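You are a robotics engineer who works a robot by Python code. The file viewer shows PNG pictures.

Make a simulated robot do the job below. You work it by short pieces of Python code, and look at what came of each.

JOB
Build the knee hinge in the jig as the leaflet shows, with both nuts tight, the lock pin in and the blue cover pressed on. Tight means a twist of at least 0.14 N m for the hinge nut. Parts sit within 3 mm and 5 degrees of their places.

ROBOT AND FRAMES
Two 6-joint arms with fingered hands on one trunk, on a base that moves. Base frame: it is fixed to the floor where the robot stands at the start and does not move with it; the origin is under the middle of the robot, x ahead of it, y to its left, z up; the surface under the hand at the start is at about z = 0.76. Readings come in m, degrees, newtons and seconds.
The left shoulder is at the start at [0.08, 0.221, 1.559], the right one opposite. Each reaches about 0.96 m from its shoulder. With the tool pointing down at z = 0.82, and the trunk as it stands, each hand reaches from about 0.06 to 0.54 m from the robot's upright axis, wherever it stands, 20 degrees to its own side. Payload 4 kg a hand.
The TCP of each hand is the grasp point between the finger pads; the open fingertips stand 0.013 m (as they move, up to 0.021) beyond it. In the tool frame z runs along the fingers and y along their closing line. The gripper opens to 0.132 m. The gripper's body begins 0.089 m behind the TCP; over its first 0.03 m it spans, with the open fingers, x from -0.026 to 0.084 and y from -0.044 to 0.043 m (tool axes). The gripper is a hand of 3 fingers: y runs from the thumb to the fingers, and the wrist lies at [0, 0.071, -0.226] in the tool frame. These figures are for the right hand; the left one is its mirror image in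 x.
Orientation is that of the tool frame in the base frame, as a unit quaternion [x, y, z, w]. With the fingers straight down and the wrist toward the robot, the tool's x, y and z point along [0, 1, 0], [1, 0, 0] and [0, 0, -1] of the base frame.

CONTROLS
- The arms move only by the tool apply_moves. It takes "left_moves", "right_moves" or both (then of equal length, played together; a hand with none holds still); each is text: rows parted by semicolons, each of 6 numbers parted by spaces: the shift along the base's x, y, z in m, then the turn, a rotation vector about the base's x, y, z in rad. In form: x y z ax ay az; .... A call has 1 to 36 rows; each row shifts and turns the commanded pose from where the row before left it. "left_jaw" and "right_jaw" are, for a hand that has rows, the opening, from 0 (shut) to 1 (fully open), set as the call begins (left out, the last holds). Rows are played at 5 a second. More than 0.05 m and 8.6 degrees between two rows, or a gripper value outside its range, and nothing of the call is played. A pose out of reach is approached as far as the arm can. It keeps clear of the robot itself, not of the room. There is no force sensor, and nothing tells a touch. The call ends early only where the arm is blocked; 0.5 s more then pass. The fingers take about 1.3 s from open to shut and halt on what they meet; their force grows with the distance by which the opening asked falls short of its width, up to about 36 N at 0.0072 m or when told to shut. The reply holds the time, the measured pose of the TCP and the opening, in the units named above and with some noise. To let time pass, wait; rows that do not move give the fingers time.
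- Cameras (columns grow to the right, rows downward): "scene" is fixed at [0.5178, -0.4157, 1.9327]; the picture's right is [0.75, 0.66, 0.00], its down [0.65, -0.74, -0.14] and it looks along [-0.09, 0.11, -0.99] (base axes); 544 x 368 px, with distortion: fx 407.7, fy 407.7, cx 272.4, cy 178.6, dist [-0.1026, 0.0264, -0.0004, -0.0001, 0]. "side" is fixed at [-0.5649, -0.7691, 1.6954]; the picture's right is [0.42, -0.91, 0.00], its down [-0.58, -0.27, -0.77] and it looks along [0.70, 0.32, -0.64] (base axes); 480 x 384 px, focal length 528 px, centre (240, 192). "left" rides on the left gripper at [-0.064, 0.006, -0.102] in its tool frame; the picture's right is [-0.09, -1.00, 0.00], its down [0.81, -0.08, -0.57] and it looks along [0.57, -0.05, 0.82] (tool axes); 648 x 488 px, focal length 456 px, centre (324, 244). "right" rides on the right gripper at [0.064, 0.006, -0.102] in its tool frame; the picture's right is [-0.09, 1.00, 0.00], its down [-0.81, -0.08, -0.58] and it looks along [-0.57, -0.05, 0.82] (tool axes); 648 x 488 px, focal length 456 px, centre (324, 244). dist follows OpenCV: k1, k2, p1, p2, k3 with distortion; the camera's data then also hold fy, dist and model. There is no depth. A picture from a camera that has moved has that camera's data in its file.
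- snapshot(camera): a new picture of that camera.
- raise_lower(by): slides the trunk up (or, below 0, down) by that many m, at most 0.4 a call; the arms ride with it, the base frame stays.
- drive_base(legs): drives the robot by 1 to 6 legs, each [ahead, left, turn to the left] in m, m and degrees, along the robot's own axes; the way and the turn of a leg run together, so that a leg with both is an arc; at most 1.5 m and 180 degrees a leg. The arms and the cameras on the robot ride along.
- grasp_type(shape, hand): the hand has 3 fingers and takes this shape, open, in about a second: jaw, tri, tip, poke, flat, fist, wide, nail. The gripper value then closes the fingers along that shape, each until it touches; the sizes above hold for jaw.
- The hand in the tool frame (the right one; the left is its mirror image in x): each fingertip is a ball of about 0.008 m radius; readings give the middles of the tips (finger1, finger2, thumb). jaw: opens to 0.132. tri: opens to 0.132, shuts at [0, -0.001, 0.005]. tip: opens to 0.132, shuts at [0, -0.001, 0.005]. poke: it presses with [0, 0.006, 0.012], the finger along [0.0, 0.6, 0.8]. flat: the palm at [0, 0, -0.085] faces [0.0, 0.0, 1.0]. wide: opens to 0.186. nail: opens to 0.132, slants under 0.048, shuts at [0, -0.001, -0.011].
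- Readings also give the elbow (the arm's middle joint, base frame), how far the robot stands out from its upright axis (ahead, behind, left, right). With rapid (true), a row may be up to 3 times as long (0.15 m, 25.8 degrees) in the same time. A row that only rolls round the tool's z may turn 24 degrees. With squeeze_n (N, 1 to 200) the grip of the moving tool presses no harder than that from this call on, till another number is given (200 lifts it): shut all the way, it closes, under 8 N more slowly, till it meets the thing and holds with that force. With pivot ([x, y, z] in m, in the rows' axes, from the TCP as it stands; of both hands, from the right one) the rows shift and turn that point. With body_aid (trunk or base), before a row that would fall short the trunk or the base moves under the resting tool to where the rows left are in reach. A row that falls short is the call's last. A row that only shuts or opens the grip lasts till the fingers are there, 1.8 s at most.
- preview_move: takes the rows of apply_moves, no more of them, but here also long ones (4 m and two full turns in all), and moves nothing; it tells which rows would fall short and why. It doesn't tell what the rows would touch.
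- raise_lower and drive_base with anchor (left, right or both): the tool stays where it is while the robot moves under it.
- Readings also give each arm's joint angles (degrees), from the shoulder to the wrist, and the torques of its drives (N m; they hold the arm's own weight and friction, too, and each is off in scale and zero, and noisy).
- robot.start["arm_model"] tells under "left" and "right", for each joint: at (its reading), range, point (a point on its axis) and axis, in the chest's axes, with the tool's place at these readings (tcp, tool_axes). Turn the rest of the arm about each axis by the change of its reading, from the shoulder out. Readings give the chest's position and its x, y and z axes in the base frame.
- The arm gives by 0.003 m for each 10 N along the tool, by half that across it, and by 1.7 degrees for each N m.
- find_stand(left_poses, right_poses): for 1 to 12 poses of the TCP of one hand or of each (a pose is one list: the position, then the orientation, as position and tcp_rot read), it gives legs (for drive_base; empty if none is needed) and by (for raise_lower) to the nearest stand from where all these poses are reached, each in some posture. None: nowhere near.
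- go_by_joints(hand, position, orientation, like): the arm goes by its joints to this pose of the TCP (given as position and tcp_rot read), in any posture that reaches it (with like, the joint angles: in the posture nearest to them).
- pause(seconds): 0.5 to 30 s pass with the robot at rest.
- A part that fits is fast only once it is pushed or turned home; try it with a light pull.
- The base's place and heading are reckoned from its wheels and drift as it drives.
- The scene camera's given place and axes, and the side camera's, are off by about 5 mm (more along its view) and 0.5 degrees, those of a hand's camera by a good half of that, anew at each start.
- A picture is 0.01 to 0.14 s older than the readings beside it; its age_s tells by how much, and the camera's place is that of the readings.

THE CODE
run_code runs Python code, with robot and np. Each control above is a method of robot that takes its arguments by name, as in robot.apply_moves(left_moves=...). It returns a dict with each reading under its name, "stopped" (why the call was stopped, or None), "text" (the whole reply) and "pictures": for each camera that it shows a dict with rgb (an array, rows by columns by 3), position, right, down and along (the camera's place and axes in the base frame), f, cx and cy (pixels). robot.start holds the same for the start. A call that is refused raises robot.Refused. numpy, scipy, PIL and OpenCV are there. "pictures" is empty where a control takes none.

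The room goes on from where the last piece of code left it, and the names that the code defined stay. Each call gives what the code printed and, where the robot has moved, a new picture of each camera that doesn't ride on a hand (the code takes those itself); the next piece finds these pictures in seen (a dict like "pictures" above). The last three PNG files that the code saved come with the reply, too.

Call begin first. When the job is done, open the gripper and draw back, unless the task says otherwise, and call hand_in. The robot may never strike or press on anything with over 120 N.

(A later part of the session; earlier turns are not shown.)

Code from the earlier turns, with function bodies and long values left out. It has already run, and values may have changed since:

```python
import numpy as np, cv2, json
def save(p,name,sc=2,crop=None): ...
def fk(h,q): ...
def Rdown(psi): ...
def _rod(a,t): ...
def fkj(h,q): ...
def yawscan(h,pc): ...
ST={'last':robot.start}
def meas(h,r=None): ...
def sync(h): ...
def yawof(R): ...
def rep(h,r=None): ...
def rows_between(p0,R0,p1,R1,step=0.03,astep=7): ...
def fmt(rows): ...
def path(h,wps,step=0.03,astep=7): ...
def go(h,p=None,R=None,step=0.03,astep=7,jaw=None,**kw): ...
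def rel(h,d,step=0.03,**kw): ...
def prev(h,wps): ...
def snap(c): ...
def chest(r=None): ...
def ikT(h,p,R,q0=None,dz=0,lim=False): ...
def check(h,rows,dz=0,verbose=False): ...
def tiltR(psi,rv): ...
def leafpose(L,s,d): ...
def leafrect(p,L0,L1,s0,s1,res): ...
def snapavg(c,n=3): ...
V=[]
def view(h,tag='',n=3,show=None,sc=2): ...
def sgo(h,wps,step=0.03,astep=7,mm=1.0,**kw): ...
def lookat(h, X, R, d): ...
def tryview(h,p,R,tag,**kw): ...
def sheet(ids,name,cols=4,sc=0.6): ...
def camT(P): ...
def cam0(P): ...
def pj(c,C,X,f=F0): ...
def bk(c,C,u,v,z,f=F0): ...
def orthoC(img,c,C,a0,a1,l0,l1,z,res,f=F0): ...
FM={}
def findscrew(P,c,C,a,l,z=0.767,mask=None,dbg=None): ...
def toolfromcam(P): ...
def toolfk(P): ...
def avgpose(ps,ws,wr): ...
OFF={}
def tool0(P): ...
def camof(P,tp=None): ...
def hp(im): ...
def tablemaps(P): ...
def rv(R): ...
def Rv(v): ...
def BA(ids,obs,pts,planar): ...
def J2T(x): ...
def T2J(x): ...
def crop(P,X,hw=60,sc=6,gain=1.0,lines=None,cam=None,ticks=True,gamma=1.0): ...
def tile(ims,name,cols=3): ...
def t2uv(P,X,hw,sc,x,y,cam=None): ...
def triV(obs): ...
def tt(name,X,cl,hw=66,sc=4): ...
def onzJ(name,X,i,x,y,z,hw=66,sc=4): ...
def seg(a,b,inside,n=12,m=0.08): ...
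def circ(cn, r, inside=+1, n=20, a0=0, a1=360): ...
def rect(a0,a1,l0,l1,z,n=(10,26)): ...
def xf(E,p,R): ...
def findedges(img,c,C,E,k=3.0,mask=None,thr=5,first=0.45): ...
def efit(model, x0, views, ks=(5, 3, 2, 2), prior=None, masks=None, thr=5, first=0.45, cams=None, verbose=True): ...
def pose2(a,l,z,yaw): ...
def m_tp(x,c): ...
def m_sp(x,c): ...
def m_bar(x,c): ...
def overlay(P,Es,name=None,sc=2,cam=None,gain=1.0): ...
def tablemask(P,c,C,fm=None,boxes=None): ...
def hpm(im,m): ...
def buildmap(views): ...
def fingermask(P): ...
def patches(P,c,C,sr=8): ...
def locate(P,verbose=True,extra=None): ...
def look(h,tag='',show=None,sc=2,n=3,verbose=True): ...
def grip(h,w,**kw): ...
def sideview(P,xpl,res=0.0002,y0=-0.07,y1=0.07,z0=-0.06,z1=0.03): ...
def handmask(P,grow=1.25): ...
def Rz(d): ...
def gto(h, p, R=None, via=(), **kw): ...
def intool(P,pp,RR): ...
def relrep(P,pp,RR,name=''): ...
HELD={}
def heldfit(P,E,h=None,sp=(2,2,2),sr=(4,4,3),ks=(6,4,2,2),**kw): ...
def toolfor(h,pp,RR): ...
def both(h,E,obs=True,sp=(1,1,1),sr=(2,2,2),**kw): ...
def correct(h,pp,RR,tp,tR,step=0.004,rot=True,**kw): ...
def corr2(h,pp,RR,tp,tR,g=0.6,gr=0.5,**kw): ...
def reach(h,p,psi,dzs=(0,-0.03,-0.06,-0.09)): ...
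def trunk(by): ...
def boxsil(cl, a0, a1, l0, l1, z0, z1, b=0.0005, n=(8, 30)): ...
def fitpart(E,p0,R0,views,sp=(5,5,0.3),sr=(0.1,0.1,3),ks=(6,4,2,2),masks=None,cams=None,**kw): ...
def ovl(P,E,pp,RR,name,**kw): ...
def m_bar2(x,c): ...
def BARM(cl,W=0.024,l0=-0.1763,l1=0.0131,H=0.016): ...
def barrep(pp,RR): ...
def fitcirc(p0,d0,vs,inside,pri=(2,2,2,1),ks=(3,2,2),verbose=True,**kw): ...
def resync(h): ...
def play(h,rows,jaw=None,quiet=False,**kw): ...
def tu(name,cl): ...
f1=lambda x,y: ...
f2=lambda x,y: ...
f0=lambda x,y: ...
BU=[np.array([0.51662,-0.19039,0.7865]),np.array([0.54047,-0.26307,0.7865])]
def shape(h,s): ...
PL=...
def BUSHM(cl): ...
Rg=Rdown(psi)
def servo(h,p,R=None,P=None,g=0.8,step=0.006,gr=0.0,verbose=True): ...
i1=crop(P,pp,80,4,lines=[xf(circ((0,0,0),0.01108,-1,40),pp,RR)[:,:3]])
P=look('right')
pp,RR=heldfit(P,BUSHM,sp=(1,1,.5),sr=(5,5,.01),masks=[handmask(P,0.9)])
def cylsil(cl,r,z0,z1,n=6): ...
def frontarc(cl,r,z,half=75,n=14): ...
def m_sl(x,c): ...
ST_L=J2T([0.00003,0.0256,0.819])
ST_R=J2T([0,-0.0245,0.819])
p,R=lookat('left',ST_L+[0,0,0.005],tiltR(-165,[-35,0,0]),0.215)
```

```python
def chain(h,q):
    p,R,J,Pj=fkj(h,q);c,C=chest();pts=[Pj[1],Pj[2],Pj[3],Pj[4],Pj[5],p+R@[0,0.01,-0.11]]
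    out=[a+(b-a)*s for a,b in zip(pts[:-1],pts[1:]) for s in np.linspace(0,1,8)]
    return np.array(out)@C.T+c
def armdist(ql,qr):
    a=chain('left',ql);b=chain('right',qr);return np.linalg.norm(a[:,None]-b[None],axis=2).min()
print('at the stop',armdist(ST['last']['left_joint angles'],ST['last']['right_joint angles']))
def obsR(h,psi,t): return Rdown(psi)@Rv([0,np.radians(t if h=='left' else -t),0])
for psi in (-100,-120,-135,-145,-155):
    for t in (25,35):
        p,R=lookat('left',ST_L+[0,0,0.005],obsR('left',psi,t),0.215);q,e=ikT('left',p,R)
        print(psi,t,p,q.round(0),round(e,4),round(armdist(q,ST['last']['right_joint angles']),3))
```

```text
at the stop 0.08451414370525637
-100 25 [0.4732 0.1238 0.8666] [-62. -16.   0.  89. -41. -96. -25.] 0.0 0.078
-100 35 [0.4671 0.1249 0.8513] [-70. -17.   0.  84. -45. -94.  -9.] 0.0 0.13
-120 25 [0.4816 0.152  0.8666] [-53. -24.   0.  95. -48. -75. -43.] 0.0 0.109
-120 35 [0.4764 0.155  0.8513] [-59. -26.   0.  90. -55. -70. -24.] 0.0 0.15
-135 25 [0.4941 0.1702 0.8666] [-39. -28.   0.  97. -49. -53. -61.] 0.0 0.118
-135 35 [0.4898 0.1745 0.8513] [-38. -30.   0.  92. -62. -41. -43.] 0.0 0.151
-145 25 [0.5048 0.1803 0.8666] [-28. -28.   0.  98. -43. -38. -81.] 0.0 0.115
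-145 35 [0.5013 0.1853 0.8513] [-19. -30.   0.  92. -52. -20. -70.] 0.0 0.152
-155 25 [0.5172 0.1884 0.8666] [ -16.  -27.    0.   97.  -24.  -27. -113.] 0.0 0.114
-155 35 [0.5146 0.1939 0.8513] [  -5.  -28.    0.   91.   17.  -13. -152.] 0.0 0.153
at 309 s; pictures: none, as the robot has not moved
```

```python
p,R=lookat('left',ST_L+[0,0,0.005],obsR('left',-138,35),0.215);print(p)
sgo('left',[((0.56,0.33,0.90),obsR('left',-120,12)),(p+[0,0.06,0.03],R),(p,R)])
p,R=toolfor('right',ST_L+[0,0,0.0183+0.012],np.eye(3))
P=look('right');P=servo('right',p,R,P,gr=1)
PL=look('left');pp,RR=heldfit(P,BUSHM,sp=(1,1,.3),sr=(2,2,.01),masks=[handmask(P,0.9)])
save(PL['rgb'],'a.png',2)
```

```text
[0.493  0.178  0.8513]
l t=311.5 p=[0.4939 0.1775 0.8543] yaw=-137.8 z=[ 0.386 -0.421 -0.821] err_mm=[ 0.9 -0.4  3. ] err_deg=[ 0.3 -0.1  0.2] w=0.1317 q=[-33 -31   0  93 -62 -36 -48] ch=1.573 stop=None
#151 right n=490 e=0.04 d=[ 0.89  0.8   0.09 -0.05 -0.    0.  ] tool=[558.83 105.97 856.32] true-cmd=[1.49 3.28 1.52] [-0.1  -0.01  0.09]
  servo err [ 0.11 -0.24 -0.04] [ 0.06 -0.2  -0.03] n 478 true-cmd [1.6  3.04 1.48]
#153 left n=50 e=0.10 d=[-0.79 -0.4   0.75 -0.04  0.02 -0.04] tool=[494.35 177.37 854.42] true-cmd=[ 1.32 -0.61  3.13] [ 0.21 -0.02  0.03]
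n 36 med px 0.23 inl 1.0 x [ 0.01 -0.03  0.07 -0.42 -0.08 -0.  ] sd [0.15 0.08 0.27 0.7  0.51 0.01]
 part-tool(T) mm [-1.58  3.2  -2.99] in tool [-0.2   3.52  3.03] part rot [-0.36 -0.28 -0.03] tool yaw 119.97
at 312 s; pictures: scene, side, a.png
```

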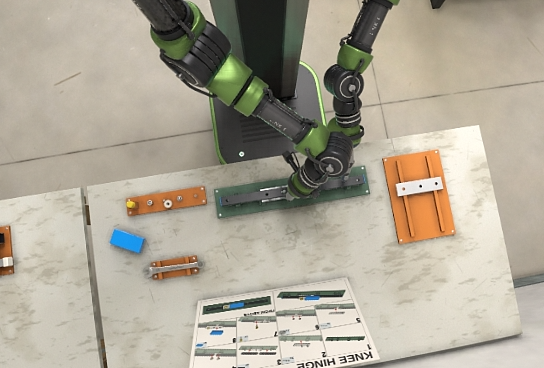

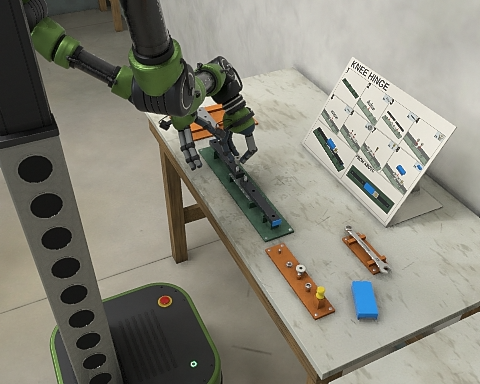

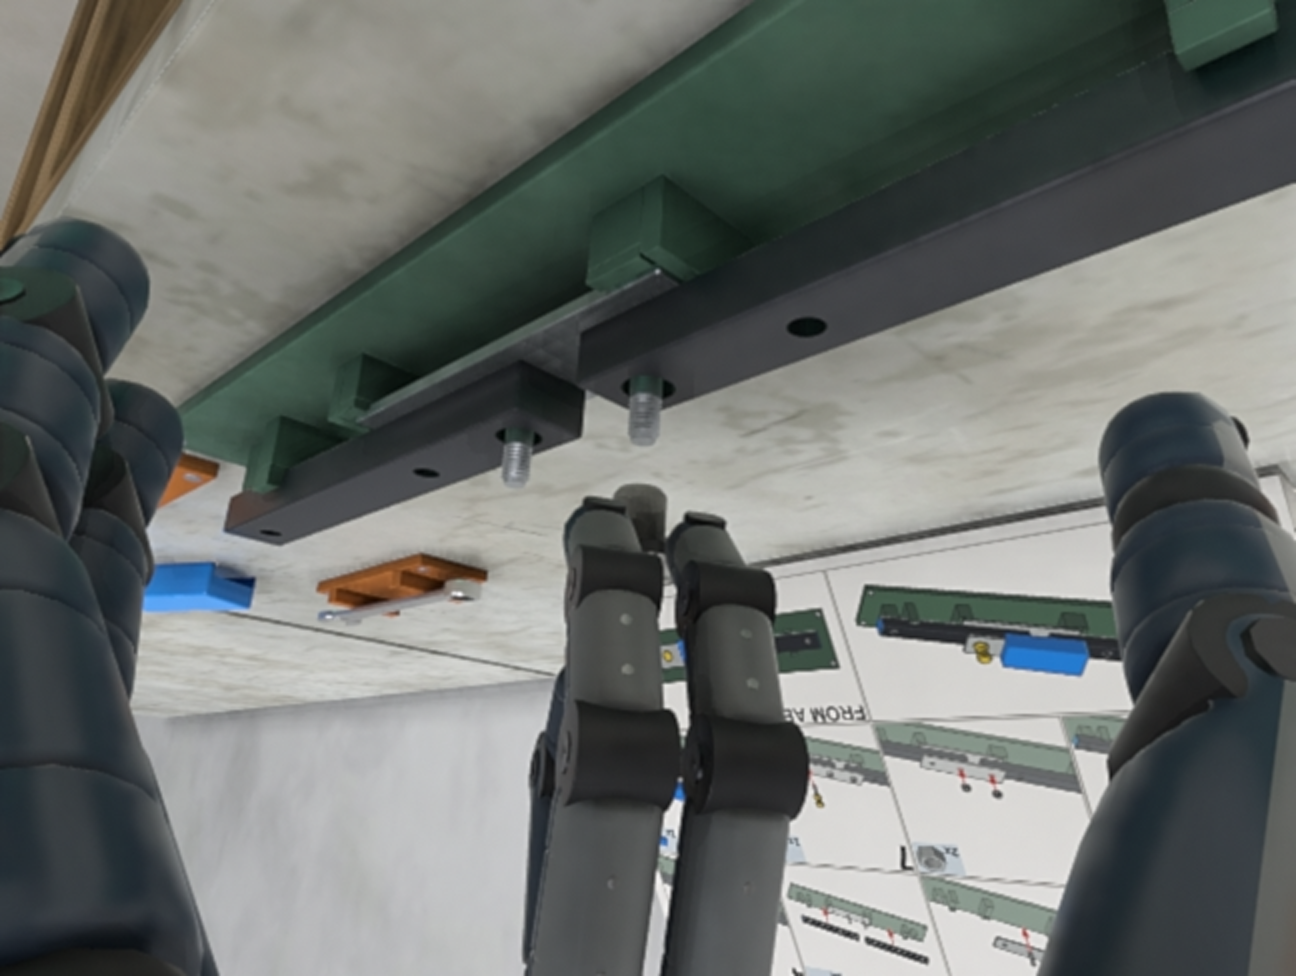

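```python
def SLEEVE(cl): return np.vstack([cylsil(cl,0.0065,-0.0160,-0.0125,6),frontarc(cl,0.0065,-0.0167)])
def STUDM(cl): return np.vstack([cylsil(cl,0.0039,-0.007,-0.002,6),circ((0,0,0),0.003,-1,16)])
def lines_of(E,P,pp,RR):
    e=xf(E(RR.T@(camof(P)[0]-pp)),pp,RR)[:,:3];return [np.array([x,x+1e-5]) for x in e]
def cropdots(P,X,hw,sc,items,gain=1.2,flip=False):
    im=crop(P,X,hw,sc,gain,ticks=False);c,C=camof(P);u,v=np.round(pj(c,C,X)[0]).astype(int)
    for E,pp,RR,col in items:
        e=xf(E(RR.T@(c-pp)) if callable(E) else E,pp,RR)[:,:3]
        for q in (pj(c,C,e)-[u-hw,v-hw]+.5)*sc-.5: cv2.circle(im,tuple(np.round(q*8).astype(int).tolist()),10,col,-1,cv2.LINE_AA,3)
    return np.ascontiguousarray(im[::-1,::-1]) if flip else im
I3=np.eye(3);NOM=np.zeros((488,648),np.uint8)
def bushstate(h='right'):
    P=look('right',verbose=False);PL=look('left',verbose=False);p,R=P['tool'];a,b=HELD['right']
    pp,RR=fitpart(BUSHM,p+R@a,R@b,[P],sp=(.5,.5,.15),sr=(1,1,.01),masks=[handmask(P,0.9)],ks=(3,2),verbose=False)
    print('  flange in J',(T2J(pp)*1e3).round(2),'tip in J',(T2J(pp+RR@[0,0,-0.0183])*1e3).round(2),'tilt',np.degrees(rv(RR))[:2].round(2),'in tool',(intool(P,pp,RR)[0]*1e3).round(2),'true-cmd',((p-P['cmd'][0])*1e3).round(2))
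    return P,PL,pp,RR
p,R=toolfor('right',ST_L+[0,0,0.0183+0.002],I3);P=servo('right',p,R,P)
P,PL,pp,RR=bushstate()
tile([cropdots(PL,ST_L,40,8,[(SLEEVE,pp,RR,(255,0,0)),(STUDM,ST_L,I3,(0,255,0))],flip=True),cropdots(P,pp,80,4,[(BUSHM,pp,RR,(255,0,0)),(STUDM,ST_L,I3,(0,255,0))])],'a.png',2)
```

```text
servo err [-0.37  0.57  0.32] [-0.34 -0.25  0.01] n 459 true-cmd [1.21 3.65 1.8 ]
  flange in J [ -0.36  26.17 839.6 ] tip in J [ -0.39  26.08 821.3 ] tilt [-0.3   0.11] in tool [-0.17  3.54  3.02] true-cmd [1.2  3.68 1.79]
at 313 s; pictures: scene, side, a.png
```

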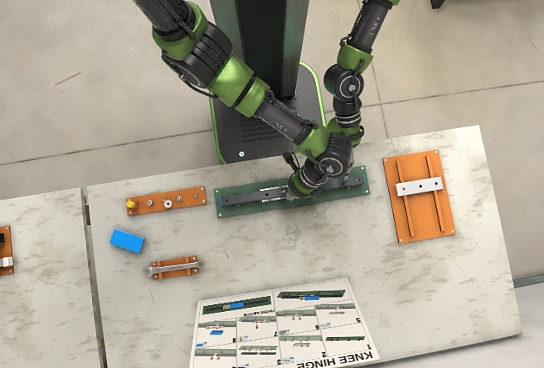

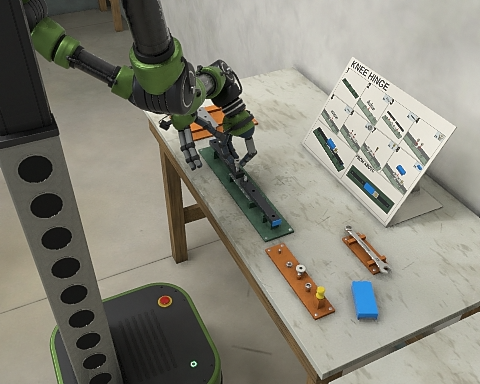

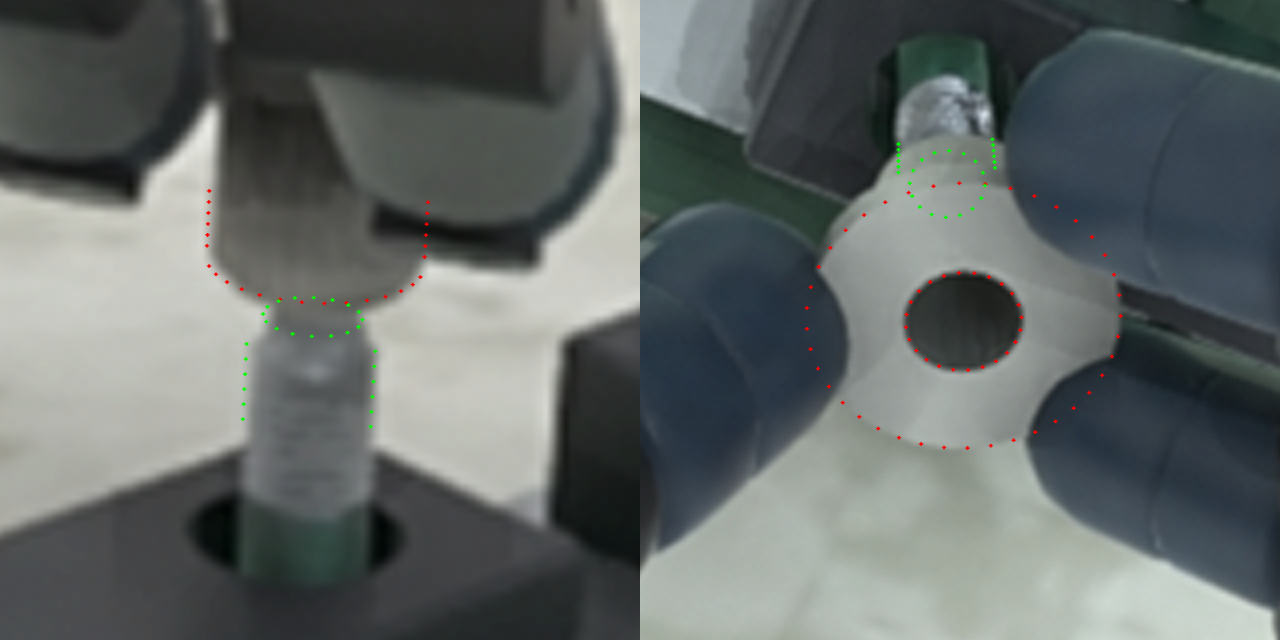

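```python
def bushto(tgt,dz,g=0.7,step=0.002):
    global P,PL,pp,RR
    tip=pp+RR@[0,0,-0.0183];d=tgt+[0,0,dz]-tip
    rel('right',d*[g,g,1],step=step,quiet=True);P,PL,pp,RR=bushstate()
    return [cropdots(PL,tgt-[0,0,0.004],40,6,[(SLEEVE,pp,RR,(255,0,0))],flip=True),cropdots(P,pp,80,3,[(BUSHM,pp,RR,(255,0,0))])]
ims=bushto(ST_L,0.0008)+bushto(ST_L,-0.004)
if abs(intool(P,pp,RR)[0][2]-0.003)<0.0006 and abs(np.degrees(rv(RR))[:2]).max()<2.5: ims+=bushto(ST_L+[0.0002,0,0],-0.0125)
tile(ims[0::2]+ims[1::2],'a.png',len(ims)//2)
```

```text
flange in J [  0.26  25.86 837.94] tip in J [  0.26  25.76 819.64] tilt [-0.3   0.01] in tool [-0.18  3.54  3.02] true-cmd [1.51 3.69 1.64]
  flange in J [  0.6   25.37 833.53] tip in J [  0.4   25.37 815.23] tilt [0.02 0.62] in tool [-0.2   3.55  3.03] true-cmd [2.   3.29 1.87]
  flange in J [  0.06  24.91 825.4 ] tip in J [ -0.04  25.07 807.11] tilt [0.5  0.32] in tool [-0.2   3.77  2.99] true-cmd [1.69 2.49 2.44]
at 316 s; pictures: scene, side, a.png
```

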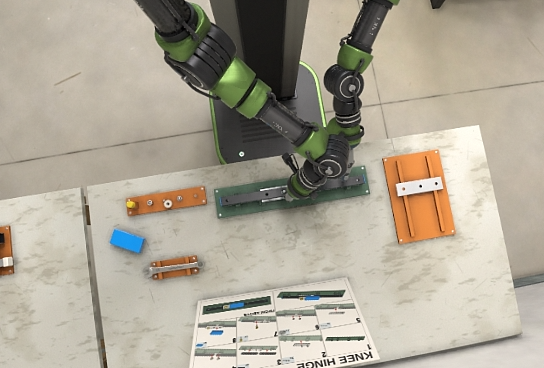

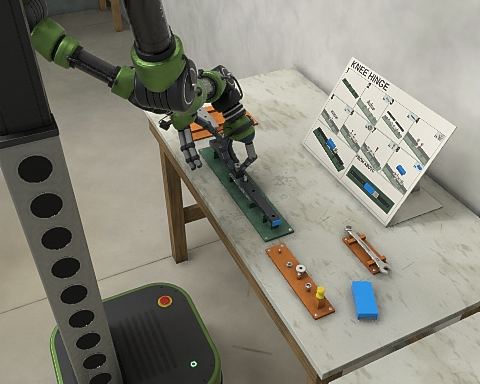

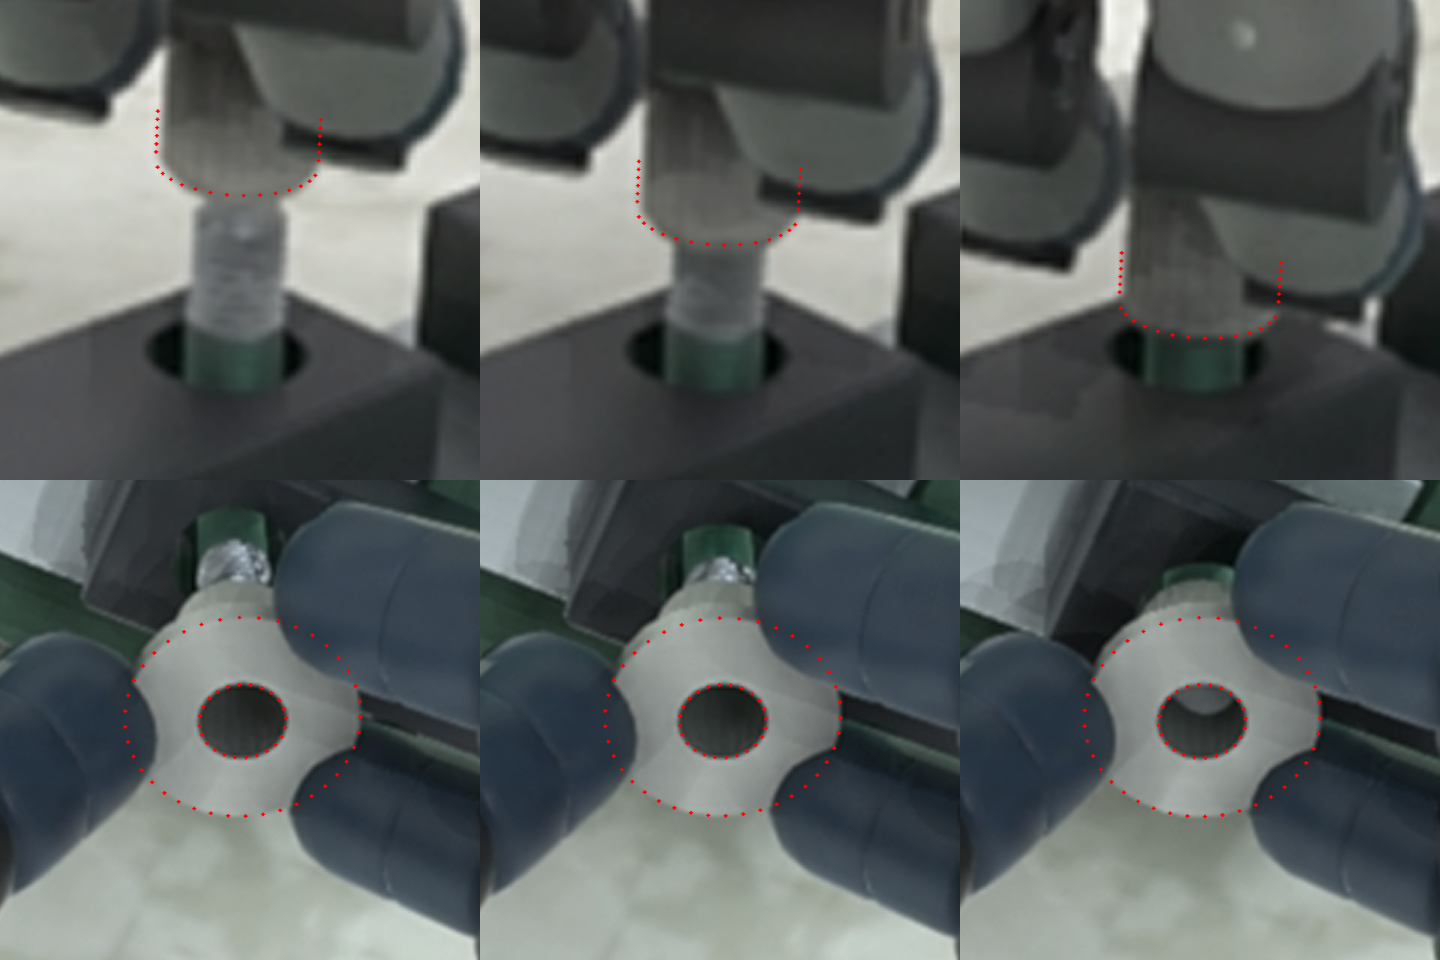

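```python
ims=bushto(ST_L+[0.0002,0,0],-0.0165)+bushto(ST_L+[0.0002,0,0],-0.0205)
tile(ims[0::2]+ims[1::2],'a.png',len(ims)//2)
```

```text
flange in J [  0.16  25.32 820.3 ] tip in J [  0.14  25.27 802.  ] tilt [-0.15  0.07] in tool [-0.2   3.67  3.03] true-cmd [1.56 2.61 1.98]
  flange in J [ -0.32  26.03 816.51] tip in J [ -0.18  26.1  798.22] tilt [ 0.22 -0.43] in tool [-0.22  3.7   3.  ] true-cmd [1.   3.06 1.67]
at 318 s; pictures: scene, side, a.png
```

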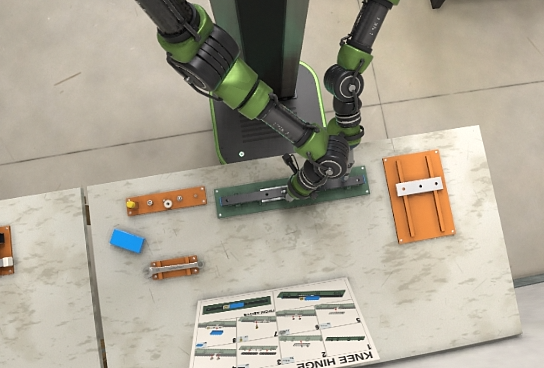

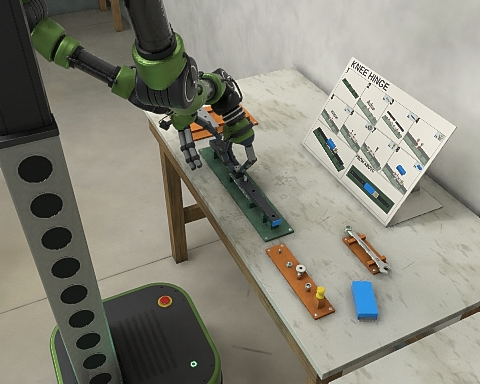

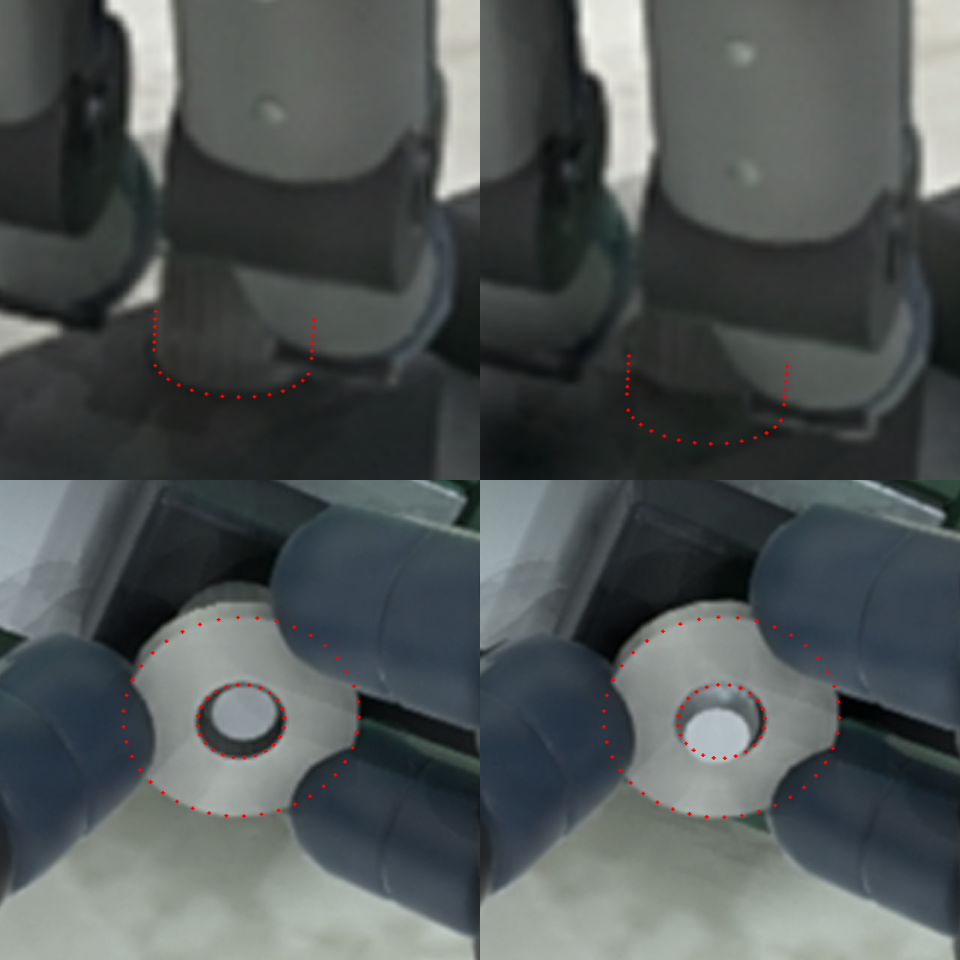

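```python
grip('right',0.026,n=5)
rel('right',(0,0,0.03),step=0.008)
P=look('right');PL=look('left')
pp,RR=fitpart(BUSHM,J2T([0.0001,0.0256,0.807]),I3,[P,PL],sp=(1,1,3),sr=(1,1,.01),ks=(6,3,2));print((T2J(pp)*1e3).round(2))
tile([cropdots(PL,ST_L-[0,0,0.008],60,5,[(BUSHM,pp,RR,(255,0,0))],flip=True),cropdots(P,pp,75,4,[(BUSHM,pp,RR,(255,0,0))])],'a.png',2)
```

```text
r t=320.2 p=[0.558  0.1104 0.8189] yaw=120.1 z=[ 0.002  0.014 -1.   ] err_mm=[0.5 2.6 1.1] err_deg=[-0.1 -0.2  0.2] w=0.0247 q=[-50  12   0  55 -37 -83 -60] ch=1.573 stop=None
  tips [[0.0116, 0.0209, 0.005], [-0.0128, 0.0215, 0.0055], [-0.0003, -0.0216, 0.0038]]
r t=321.5 p=[0.5576 0.1112 0.8495] yaw=120.1 z=[ 0.004  0.015 -1.   ] err_mm=[0.1 3.4 1.7] err_deg=[-0.  -0.2  0.2] w=0.0247 q=[-50  10   0  64 -37 -89 -64] ch=1.573 stop=None
#167 right n=536 e=0.04 d=[ 0.86  0.56  0.48 -0.01 -0.03 -0.06] tool=[557.95 111.06 850.  ] true-cmd=[0.47 3.22 2.2 ] [ 0.02 -0.23  0.06]
#168 left n=50 e=0.12 d=[-0.86 -0.41  0.57 -0.04  0.02 -0.03] tool=[494.26 177.35 854.51] true-cmd=[ 1.23 -0.63  3.22] [ 0.21 -0.02  0.03]
n 113 med px 0.2 inl 0.8 x [ 0.17 -0.02  0.32  0.17  0.49  0.  ] sd [0.04 0.03 0.04 0.23 0.23 0.01]
[  0.27  25.58 807.32]
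at 322 s; pictures: scene, side, a.png
```

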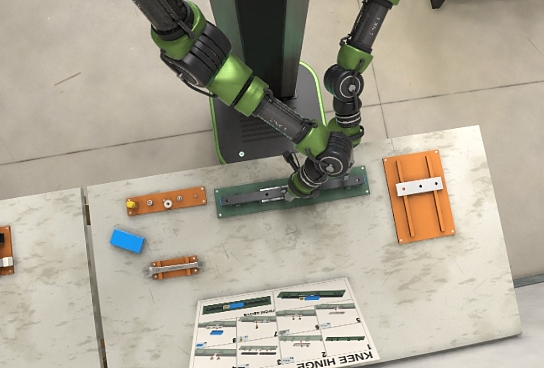

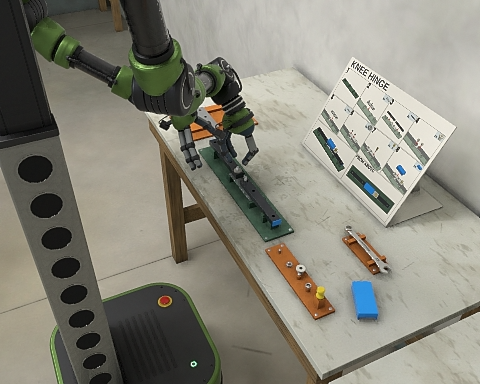

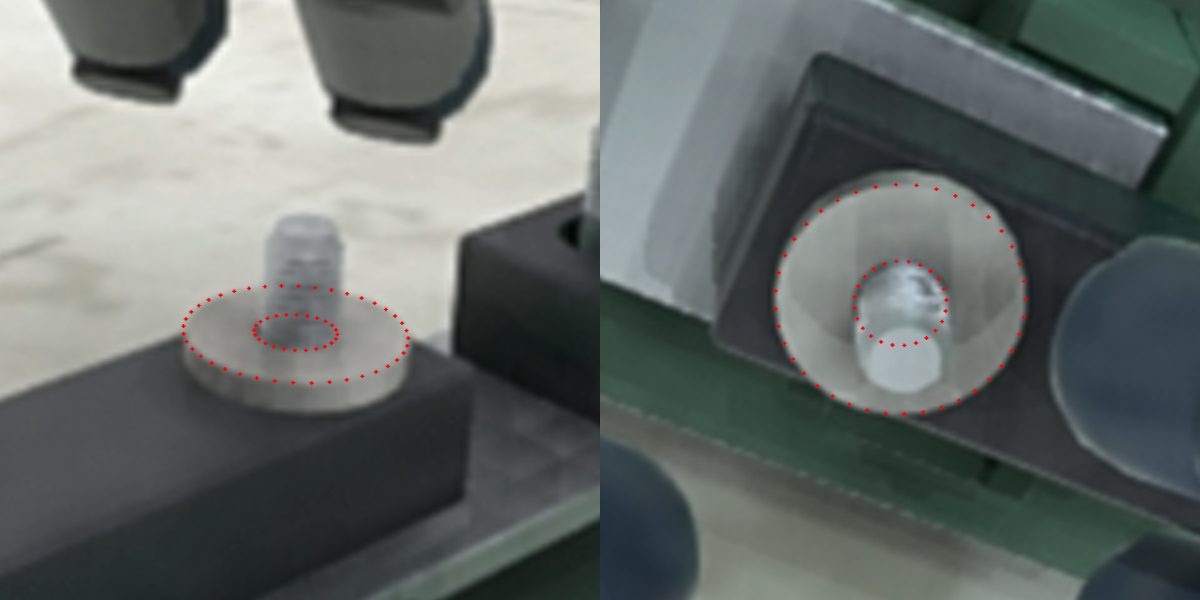

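```python
OFF['right']=np.array([0.0007,0.0028,0.002])
pg=BU[1]-Rg@np.array([0,0.003,0.0032])
gto('right',pg+[0,0,0.03],Rg,via=[((0.55,0.08,0.865),120),((0.545,-0.22,0.865),120),(pg+[0,0,0.06],120)])
P=look('right');P=servo('right',pg+[0,0,0.012],Rg,P);P=servo('right',pg,Rg,P,step=0.004)
pp,RR=fitpart(BUSHM,BU[1],np.eye(3),[P],sp=(2,2,0.3),sr=(.1,.1,.01));relrep(P,pp,RR)
ovl(P,BUSHM,pp,RR,'a.png')
```

```text
r t=325.8 p=[ 0.5422 -0.2648  0.8196] yaw=119.9 z=[-0.001  0.002 -1.   ] err_mm=[0.9 3.6 1.9] err_deg=[ 0.1  0.1 -0.1] w=0.0247 q=[  12  -13    0   83  -40  -48 -111] ch=1.573 stop=None
#169 right n=246 e=0.05 d=[ 0.26 -0.58  0.17 -0.01  0.04  0.03] tool=[ 542.23 -266.13  820.52] true-cmd=[0.96 2.34 2.82] [0.08 0.02 0.02]
  servo err [ 0.34 -0.09 -0.09] [ 0.11  0.04 -0.01] n 213 true-cmd [1.25 2.34 2.73]
  servo err [-0.29  0.21 -0.68] [ 0.08  0.07 -0.  ] n 190 true-cmd [0.89 2.57 2.05]
n 58 med px 0.26 inl 0.98 x [ 0.2   0.14 -0.36 -0.01  0.04 -0.  ] sd [0.1  0.05 0.17 0.1  0.1  0.01]
 part-tool(T) mm [-1.01  2.53 -2.89] in tool [-0.39  2.69  2.89] part rot [-0.01  0.04 -0.  ] tool yaw 120.0
at 328 s; pictures: scene, side, a.png
```

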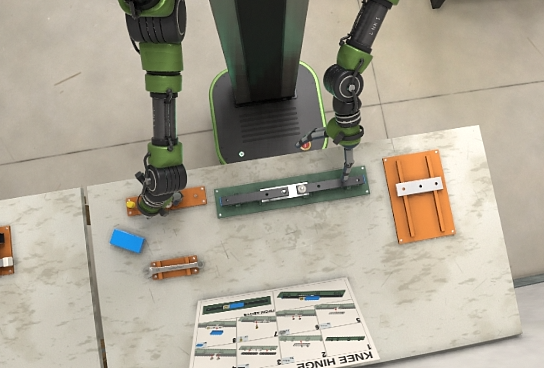

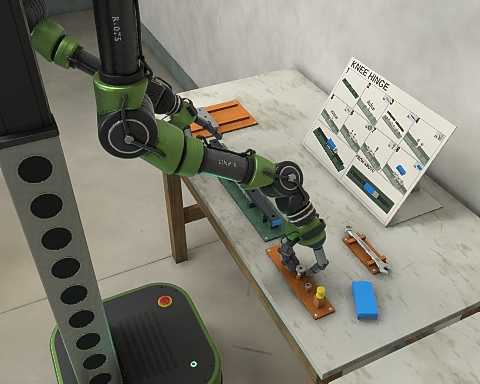

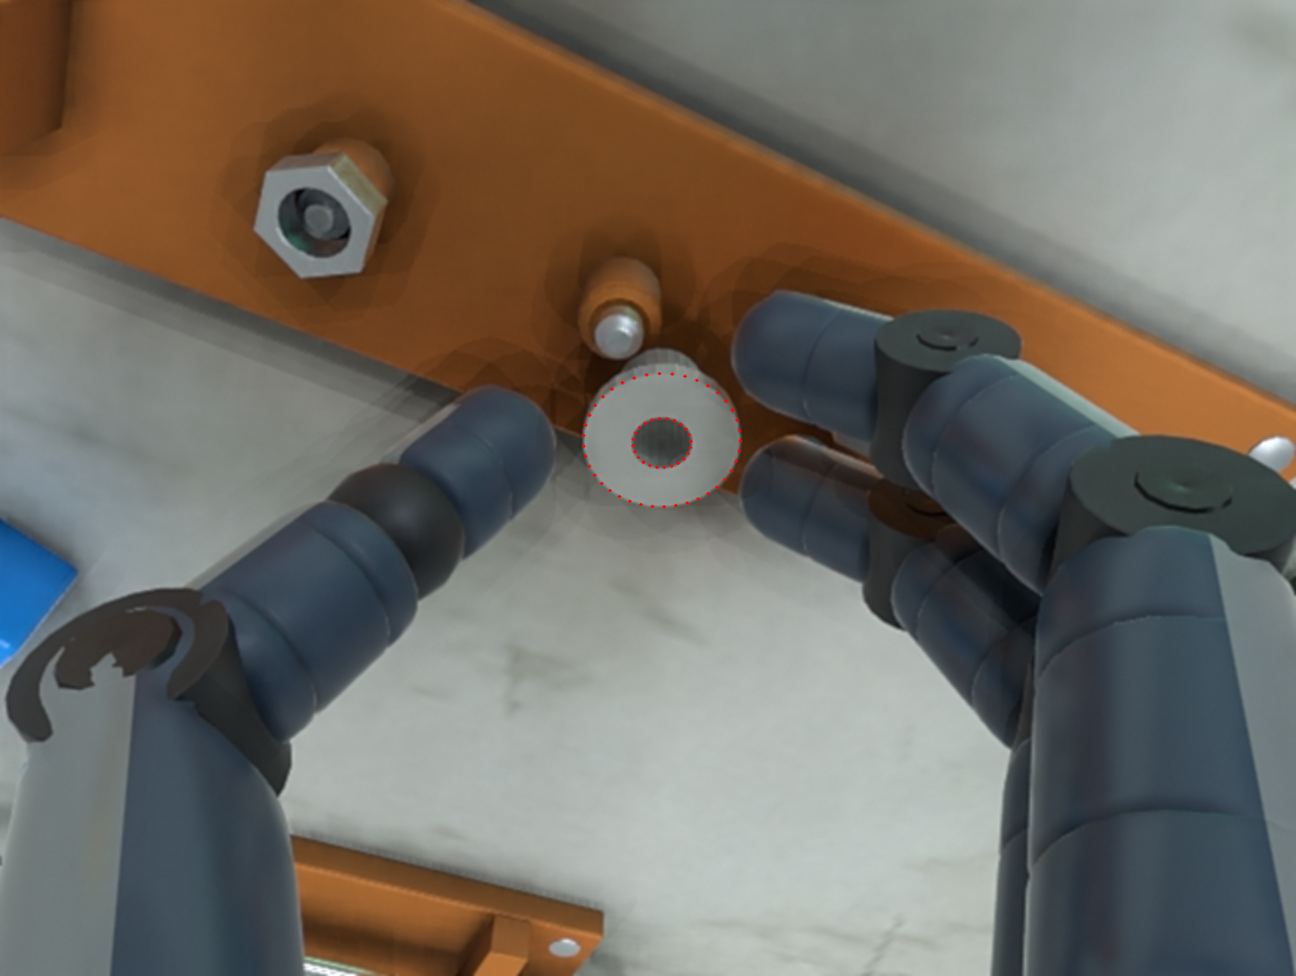

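```python
grip('right',0,n=6,squeeze_n=5)
P=look('right');pp,RR=fitpart(BUSHM,BU[1],np.eye(3),[P],sp=(2,2,0.3),sr=(2,2,.01),masks=[handmask(P,0.9)]);relrep(P,pp,RR);HELD['right']=intool(P,pp,RR)
rel('right',(0,0,0.03),step=0.006);P=look('right');pp,RR=heldfit(P,BUSHM,sp=(1,1,.3),sr=(3,3,.01),masks=[handmask(P,0.9)])
assert abs(np.degrees(rv(RR))[:2]).max()<3
HELD['right']=(HELD['right'][0],Rdown(120).T@Rv(rv(RR)*[.5,.5,0]))
p,R=toolfor('right',ST_R+[0,0,0.0183+0.012],I3)
gto('right',p,R,via=[((0.545,-0.22,0.86),None),((0.555,0.03,0.865),None)],step=0.025)
P=look('right');p,R=toolfor('right',ST_R+[0,0,0.0183+0.003],I3);P=servo('right',p,R,P,gr=0.8)
P,PL,pp,RR=bushstate()
tile([cropdots(PL,ST_R,40,8,[(SLEEVE,pp,RR,(255,0,0)),(STUDM,ST_R,I3,(0,255,0))],flip=True),cropdots(P,pp,80,4,[(BUSHM,pp,RR,(255,0,0)),(STUDM,ST_R,I3,(0,255,0))])],'a.png',2)
```

```text
r t=330.1 p=[ 0.5413 -0.2644  0.79  ] yaw=119.9 z=[-0.001  0.002 -1.   ] err_mm=[0.5 3.6 3. ] err_deg=[ 0.1  0.1 -0.1] w=0.0126 q=[  12  -10    0   75  -43  -44 -105] ch=1.573 stop=None
  tips [[0.0119, 0.0148, 0.0051], [-0.012, 0.0144, 0.0053], [0.0002, -0.0138, 0.0039]]
#172 right n=167 e=0.08 d=[-0.07 -0.56  0.   -0.03 -0.03  0.04] tool=[ 541.76 -265.41  788.98] true-cmd=[0.97 2.62 2.01] [ 0.08  0.06 -0.02]
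n 41 med px 0.35 inl 0.98 x [-0.37  1.29  0.02 -1.37 -1.01  0.  ] sd [0.14 0.08 0.25 0.68 0.49 0.01]
 part-tool(T) mm [-1.66  3.63 -2.46] in tool [-0.38  3.97  2.47] part rot [-1.37 -1.01  0.  ] tool yaw 119.98
r t=331.6 p=[ 0.5417 -0.264   0.8203] yaw=120.0 z=[-0.001  0.002 -1.   ] err_mm=[0.9 4.1 3.3] err_deg=[0.1 0.1 0. ] w=0.0126 q=[  12  -13    0   83  -40  -48 -110] ch=1.573 stop=None
#173 right n=214 e=0.06 d=[-0.3   0.07 -0.26 -0.01  0.02  0.04] tool=[ 541.37 -264.99  818.87] true-cmd=[0.58 3.04 1.9 ] [0.05 0.02 0.03]
n 41 med px 0.27 inl 0.83 x [ 0.11  0.02 -0.07 -0.31  0.59 -0.  ] sd [0.14 0.08 0.25 0.76 0.56 0.01]
 part-tool(T) mm [-1.55  3.65 -2.53] in tool [-0.48  3.93  2.54] part rot [-1.7  -0.46  0.06] tool yaw 120.03
r t=335.3 p=[0.5599 0.06   0.8512] yaw=120.0 z=[-0.006  0.015 -1.   ] err_mm=[1.6 2.8 1.4] err_deg=[0.  0.1 0. ] w=0.0107 q=[-44   3   0  72 -38 -88 -70] ch=1.574 stop=None
#174 right n=518 e=0.04 d=[-0.19  0.43  0.58 -0.06  0.02 -0.02] tool=[559.12  60.46 852.37] true-cmd=[0.81 3.22 2.59] [-0.09  0.08 -0.04]
  servo err [ 0.5   0.45 -0.25] [0.02 0.12 0.  ] n 479 true-cmd [1.29 3.59 2.34]
  flange in J [  0.44 -24.52 840.03] tip in J [  0.3  -24.48 821.73] tilt [0.14 0.44] in tool [-0.21  3.53  2.54] true-cmd [1.27 3.6  2.33]
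at 336 s; pictures: scene, side, a.png
```

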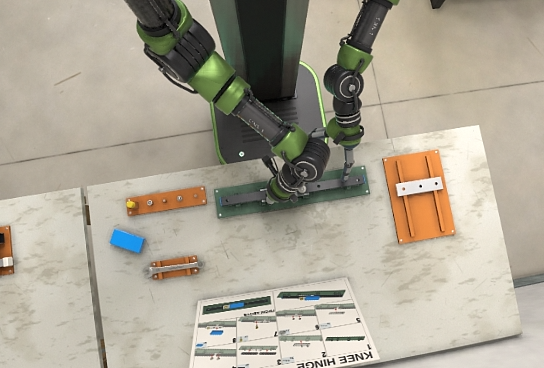

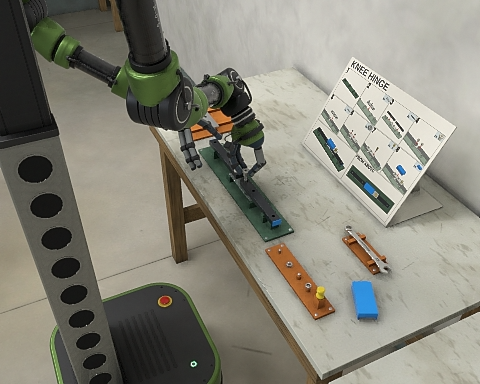

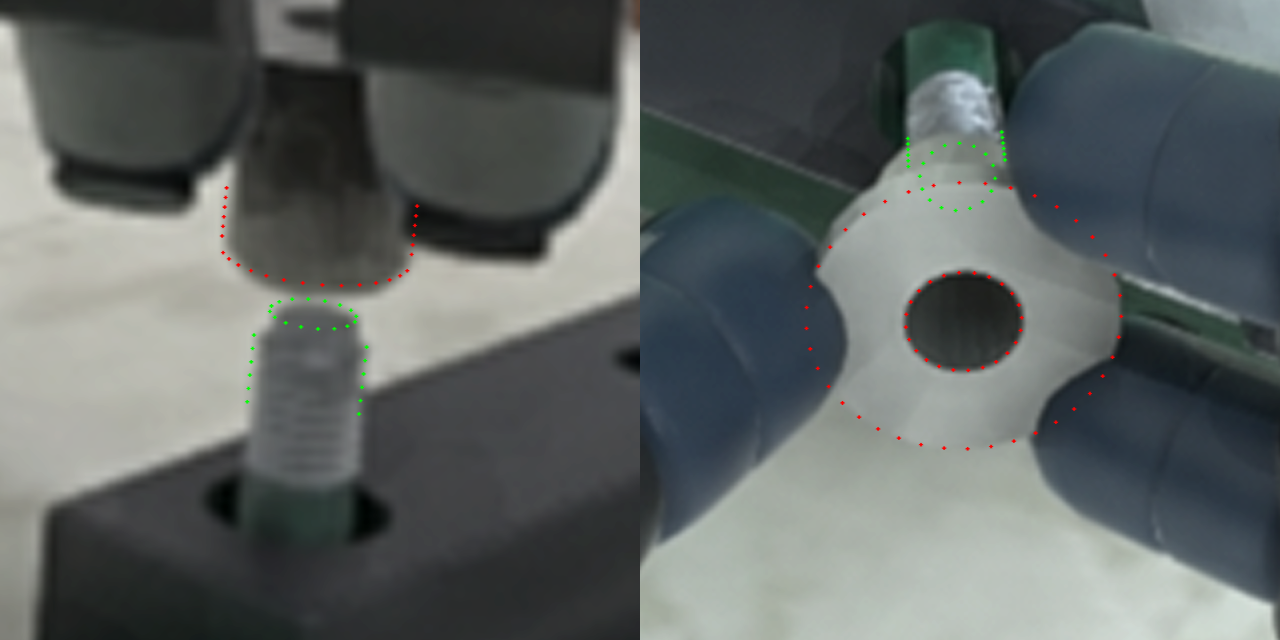

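```python
ims=[]
z0=intool(P,pp,RR)[0][2]
for dz,tg in ((0.0005,ST_R),(-0.004,ST_R),(-0.0125,ST_R),(-0.0165,ST_R+[0,-0.0002,0]),(-0.0205,ST_R+[0,-0.0002,0])):
    ims+=bushto(tg,dz,g=0.5)
    if abs(intool(P,pp,RR)[0][2]-z0)>0.0005 or abs(np.degrees(rv(RR))[:2]).max()>2.5: print('shift');break
tile([cv2.resize(i,(360,360)) for i in ims[0::2]+ims[1::2]],'a.png',len(ims)//2)
```

```text
flange in J [  0.18 -25.05 838.59] tip in J [ -0.01 -24.99 820.29] tilt [0.18 0.58] in tool [-0.22  3.55  2.55] true-cmd [1.16 3.07 3.12]
  flange in J [  0.4  -24.73 832.35] tip in J [  0.22 -24.65 814.05] tilt [0.26 0.58] in tool [-0.22  3.55  2.56] true-cmd [1.38 3.14 2.17]
  flange in J [  0.4  -24.82 825.07] tip in J [  0.24 -24.77 806.77] tilt [0.16 0.52] in tool [-0.23  3.6   2.54] true-cmd [1.51 2.93 2.42]
  flange in J [  0.47 -24.3  821.1 ] tip in J [  0.2  -24.35 802.8 ] tilt [-0.18  0.84] in tool [-0.22  3.7   2.55] true-cmd [1.74 3.33 2.73]
  flange in J [  0.34 -24.82 816.92] tip in J [  0.15 -24.79 798.62] tilt [0.09 0.59] in tool [-0.22  3.7   2.56] true-cmd [1.72 2.98 2.86]
at 341 s; pictures: scene, side, a.png
```

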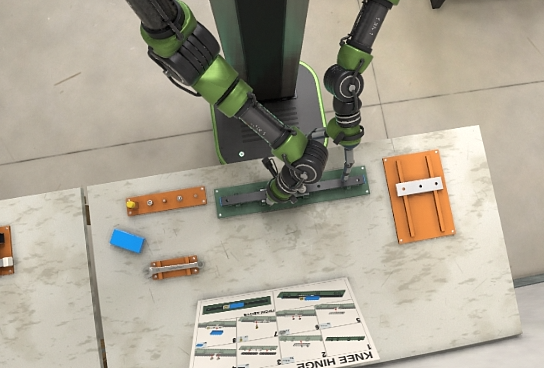

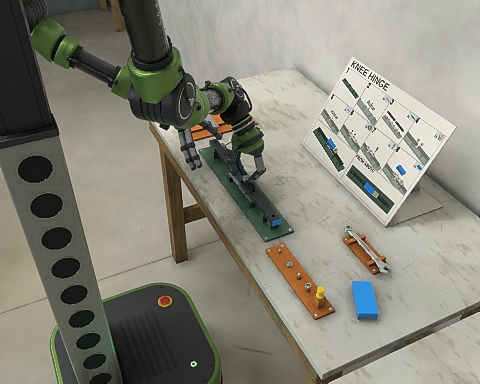

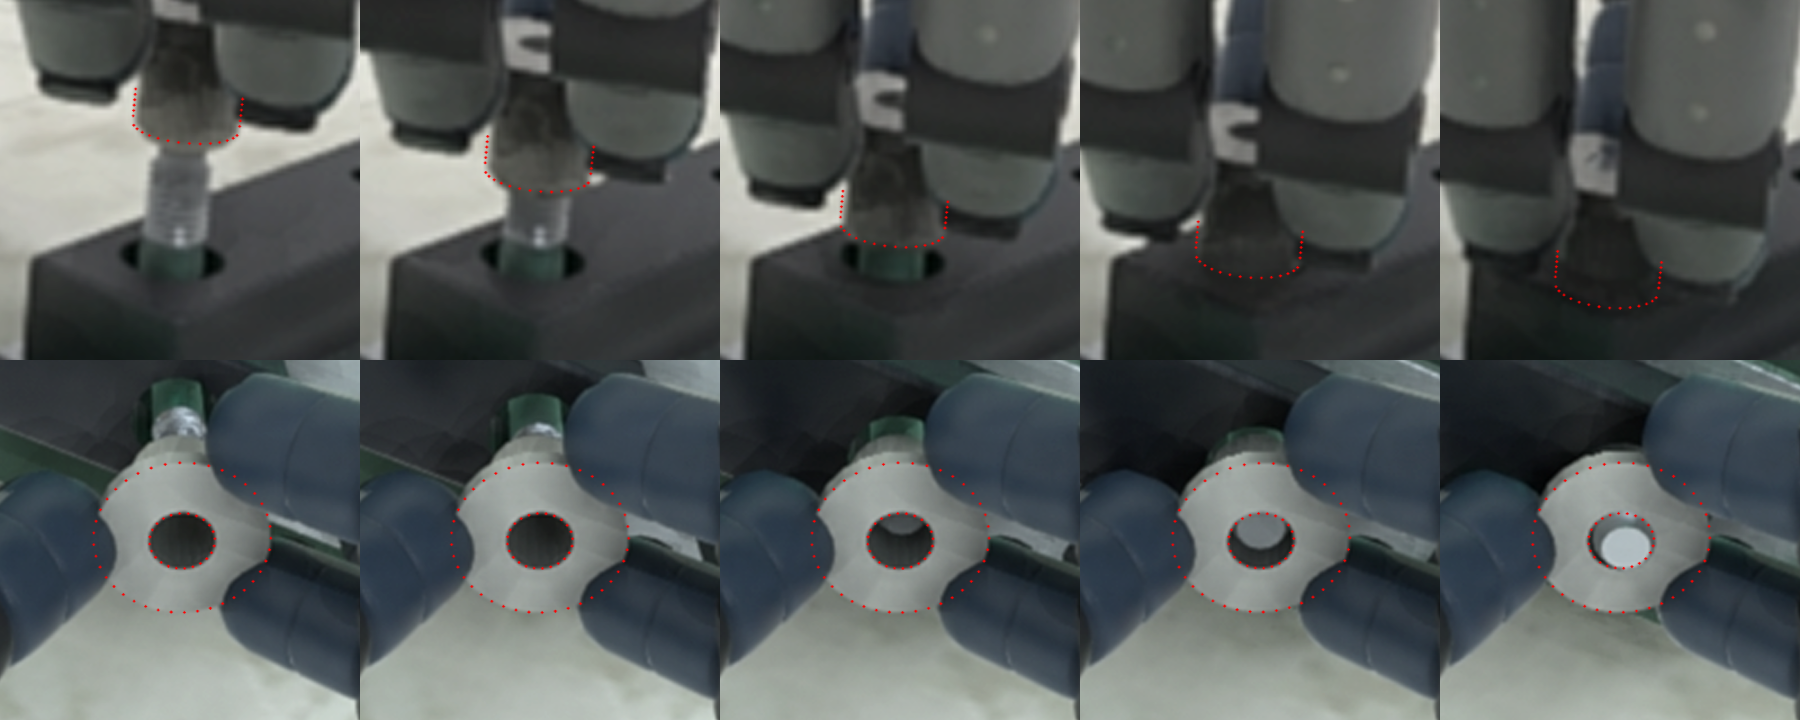

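```python
grip('right',0.026,n=5)
rel('right',(0,0,0.03),step=0.008)
P=look('right');PL=look('left')
for u in (-0.0245,0.0256):
    pp,RR=fitpart(BUSHM,J2T([0,u,0.8073]),I3,[P,PL],sp=(1,1,3),sr=(1,1,.01),ks=(5,3,2));print((T2J(pp)*1e3).round(2))
p,d=fitcirc(ST_R,6,[P,PL],-1,pri=(1,1,.2,.2));print('stud',(T2J(p)*1e3).round(2),d)
tile([crop(PL,J2T([0,0,0.81]),100,3,1.3,ticks=False)[::-1,::-1],crop(P,J2T([0,-0.01,0.807]),150,2,1.2)],'a.png',2)
```

```text
r t=342.9 p=[0.5587 0.0619 0.8183] yaw=120.0 z=[-0.004  0.017 -1.   ] err_mm=[1.  4.8 1.7] err_deg=[ 0.   0.1 -0. ] w=0.0252 q=[-44   6   0  63 -38 -82 -66] ch=1.574 stop=None
  tips [[0.0118, 0.0208, 0.0061], [-0.0128, 0.021, 0.0061], [0.0007, -0.0232, 0.0037]]
r t=344.2 p=[0.558  0.0613 0.8491] yaw=120.0 z=[-0.005  0.018 -1.   ] err_mm=[0.3 4.3 2.5] err_deg=[ 0.1  0.1 -0. ] w=0.0258 q=[-44   4   0  71 -38 -87 -69] ch=1.574 stop=None
#188 right n=568 e=0.04 d=[ 0.47  0.52  0.51 -0.08  0.09 -0.06] tool=[559.14  60.8  849.49] true-cmd=[1.39 3.73 2.93] [-0.03  0.13 -0.05]
#189 left n=50 e=0.10 d=[-0.84 -0.52  0.62 -0.05  0.02 -0.03] tool=[494.34 176.98 854.23] true-cmd=[ 1.3  -0.99  2.94] [ 0.2  -0.02  0.03]
n 107 med px 0.25 inl 0.75 x [ 0.13 -0.25 -0.06 -0.08  0.19 -0.  ] sd [0.04 0.03 0.04 0.26 0.35 0.01]
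[  0.13 -24.76 807.24]
n 63 med px 0.16 inl 0.84 x [ 0.46 -0.59 -0.42  0.1   0.12  0.  ] sd [0.5  0.5  0.34 0.28 0.3  0.01]
[  0.46  25.   806.88]
n 61 med px 0.11 inl 0.85 x [557.39  63.77 818.72   5.94] sd [0.04 0.03 0.04 0.04]
stud [ -0.06 -24.46 818.72] 5.935304002740271
at 344 s; pictures: scene, side, a.png
```

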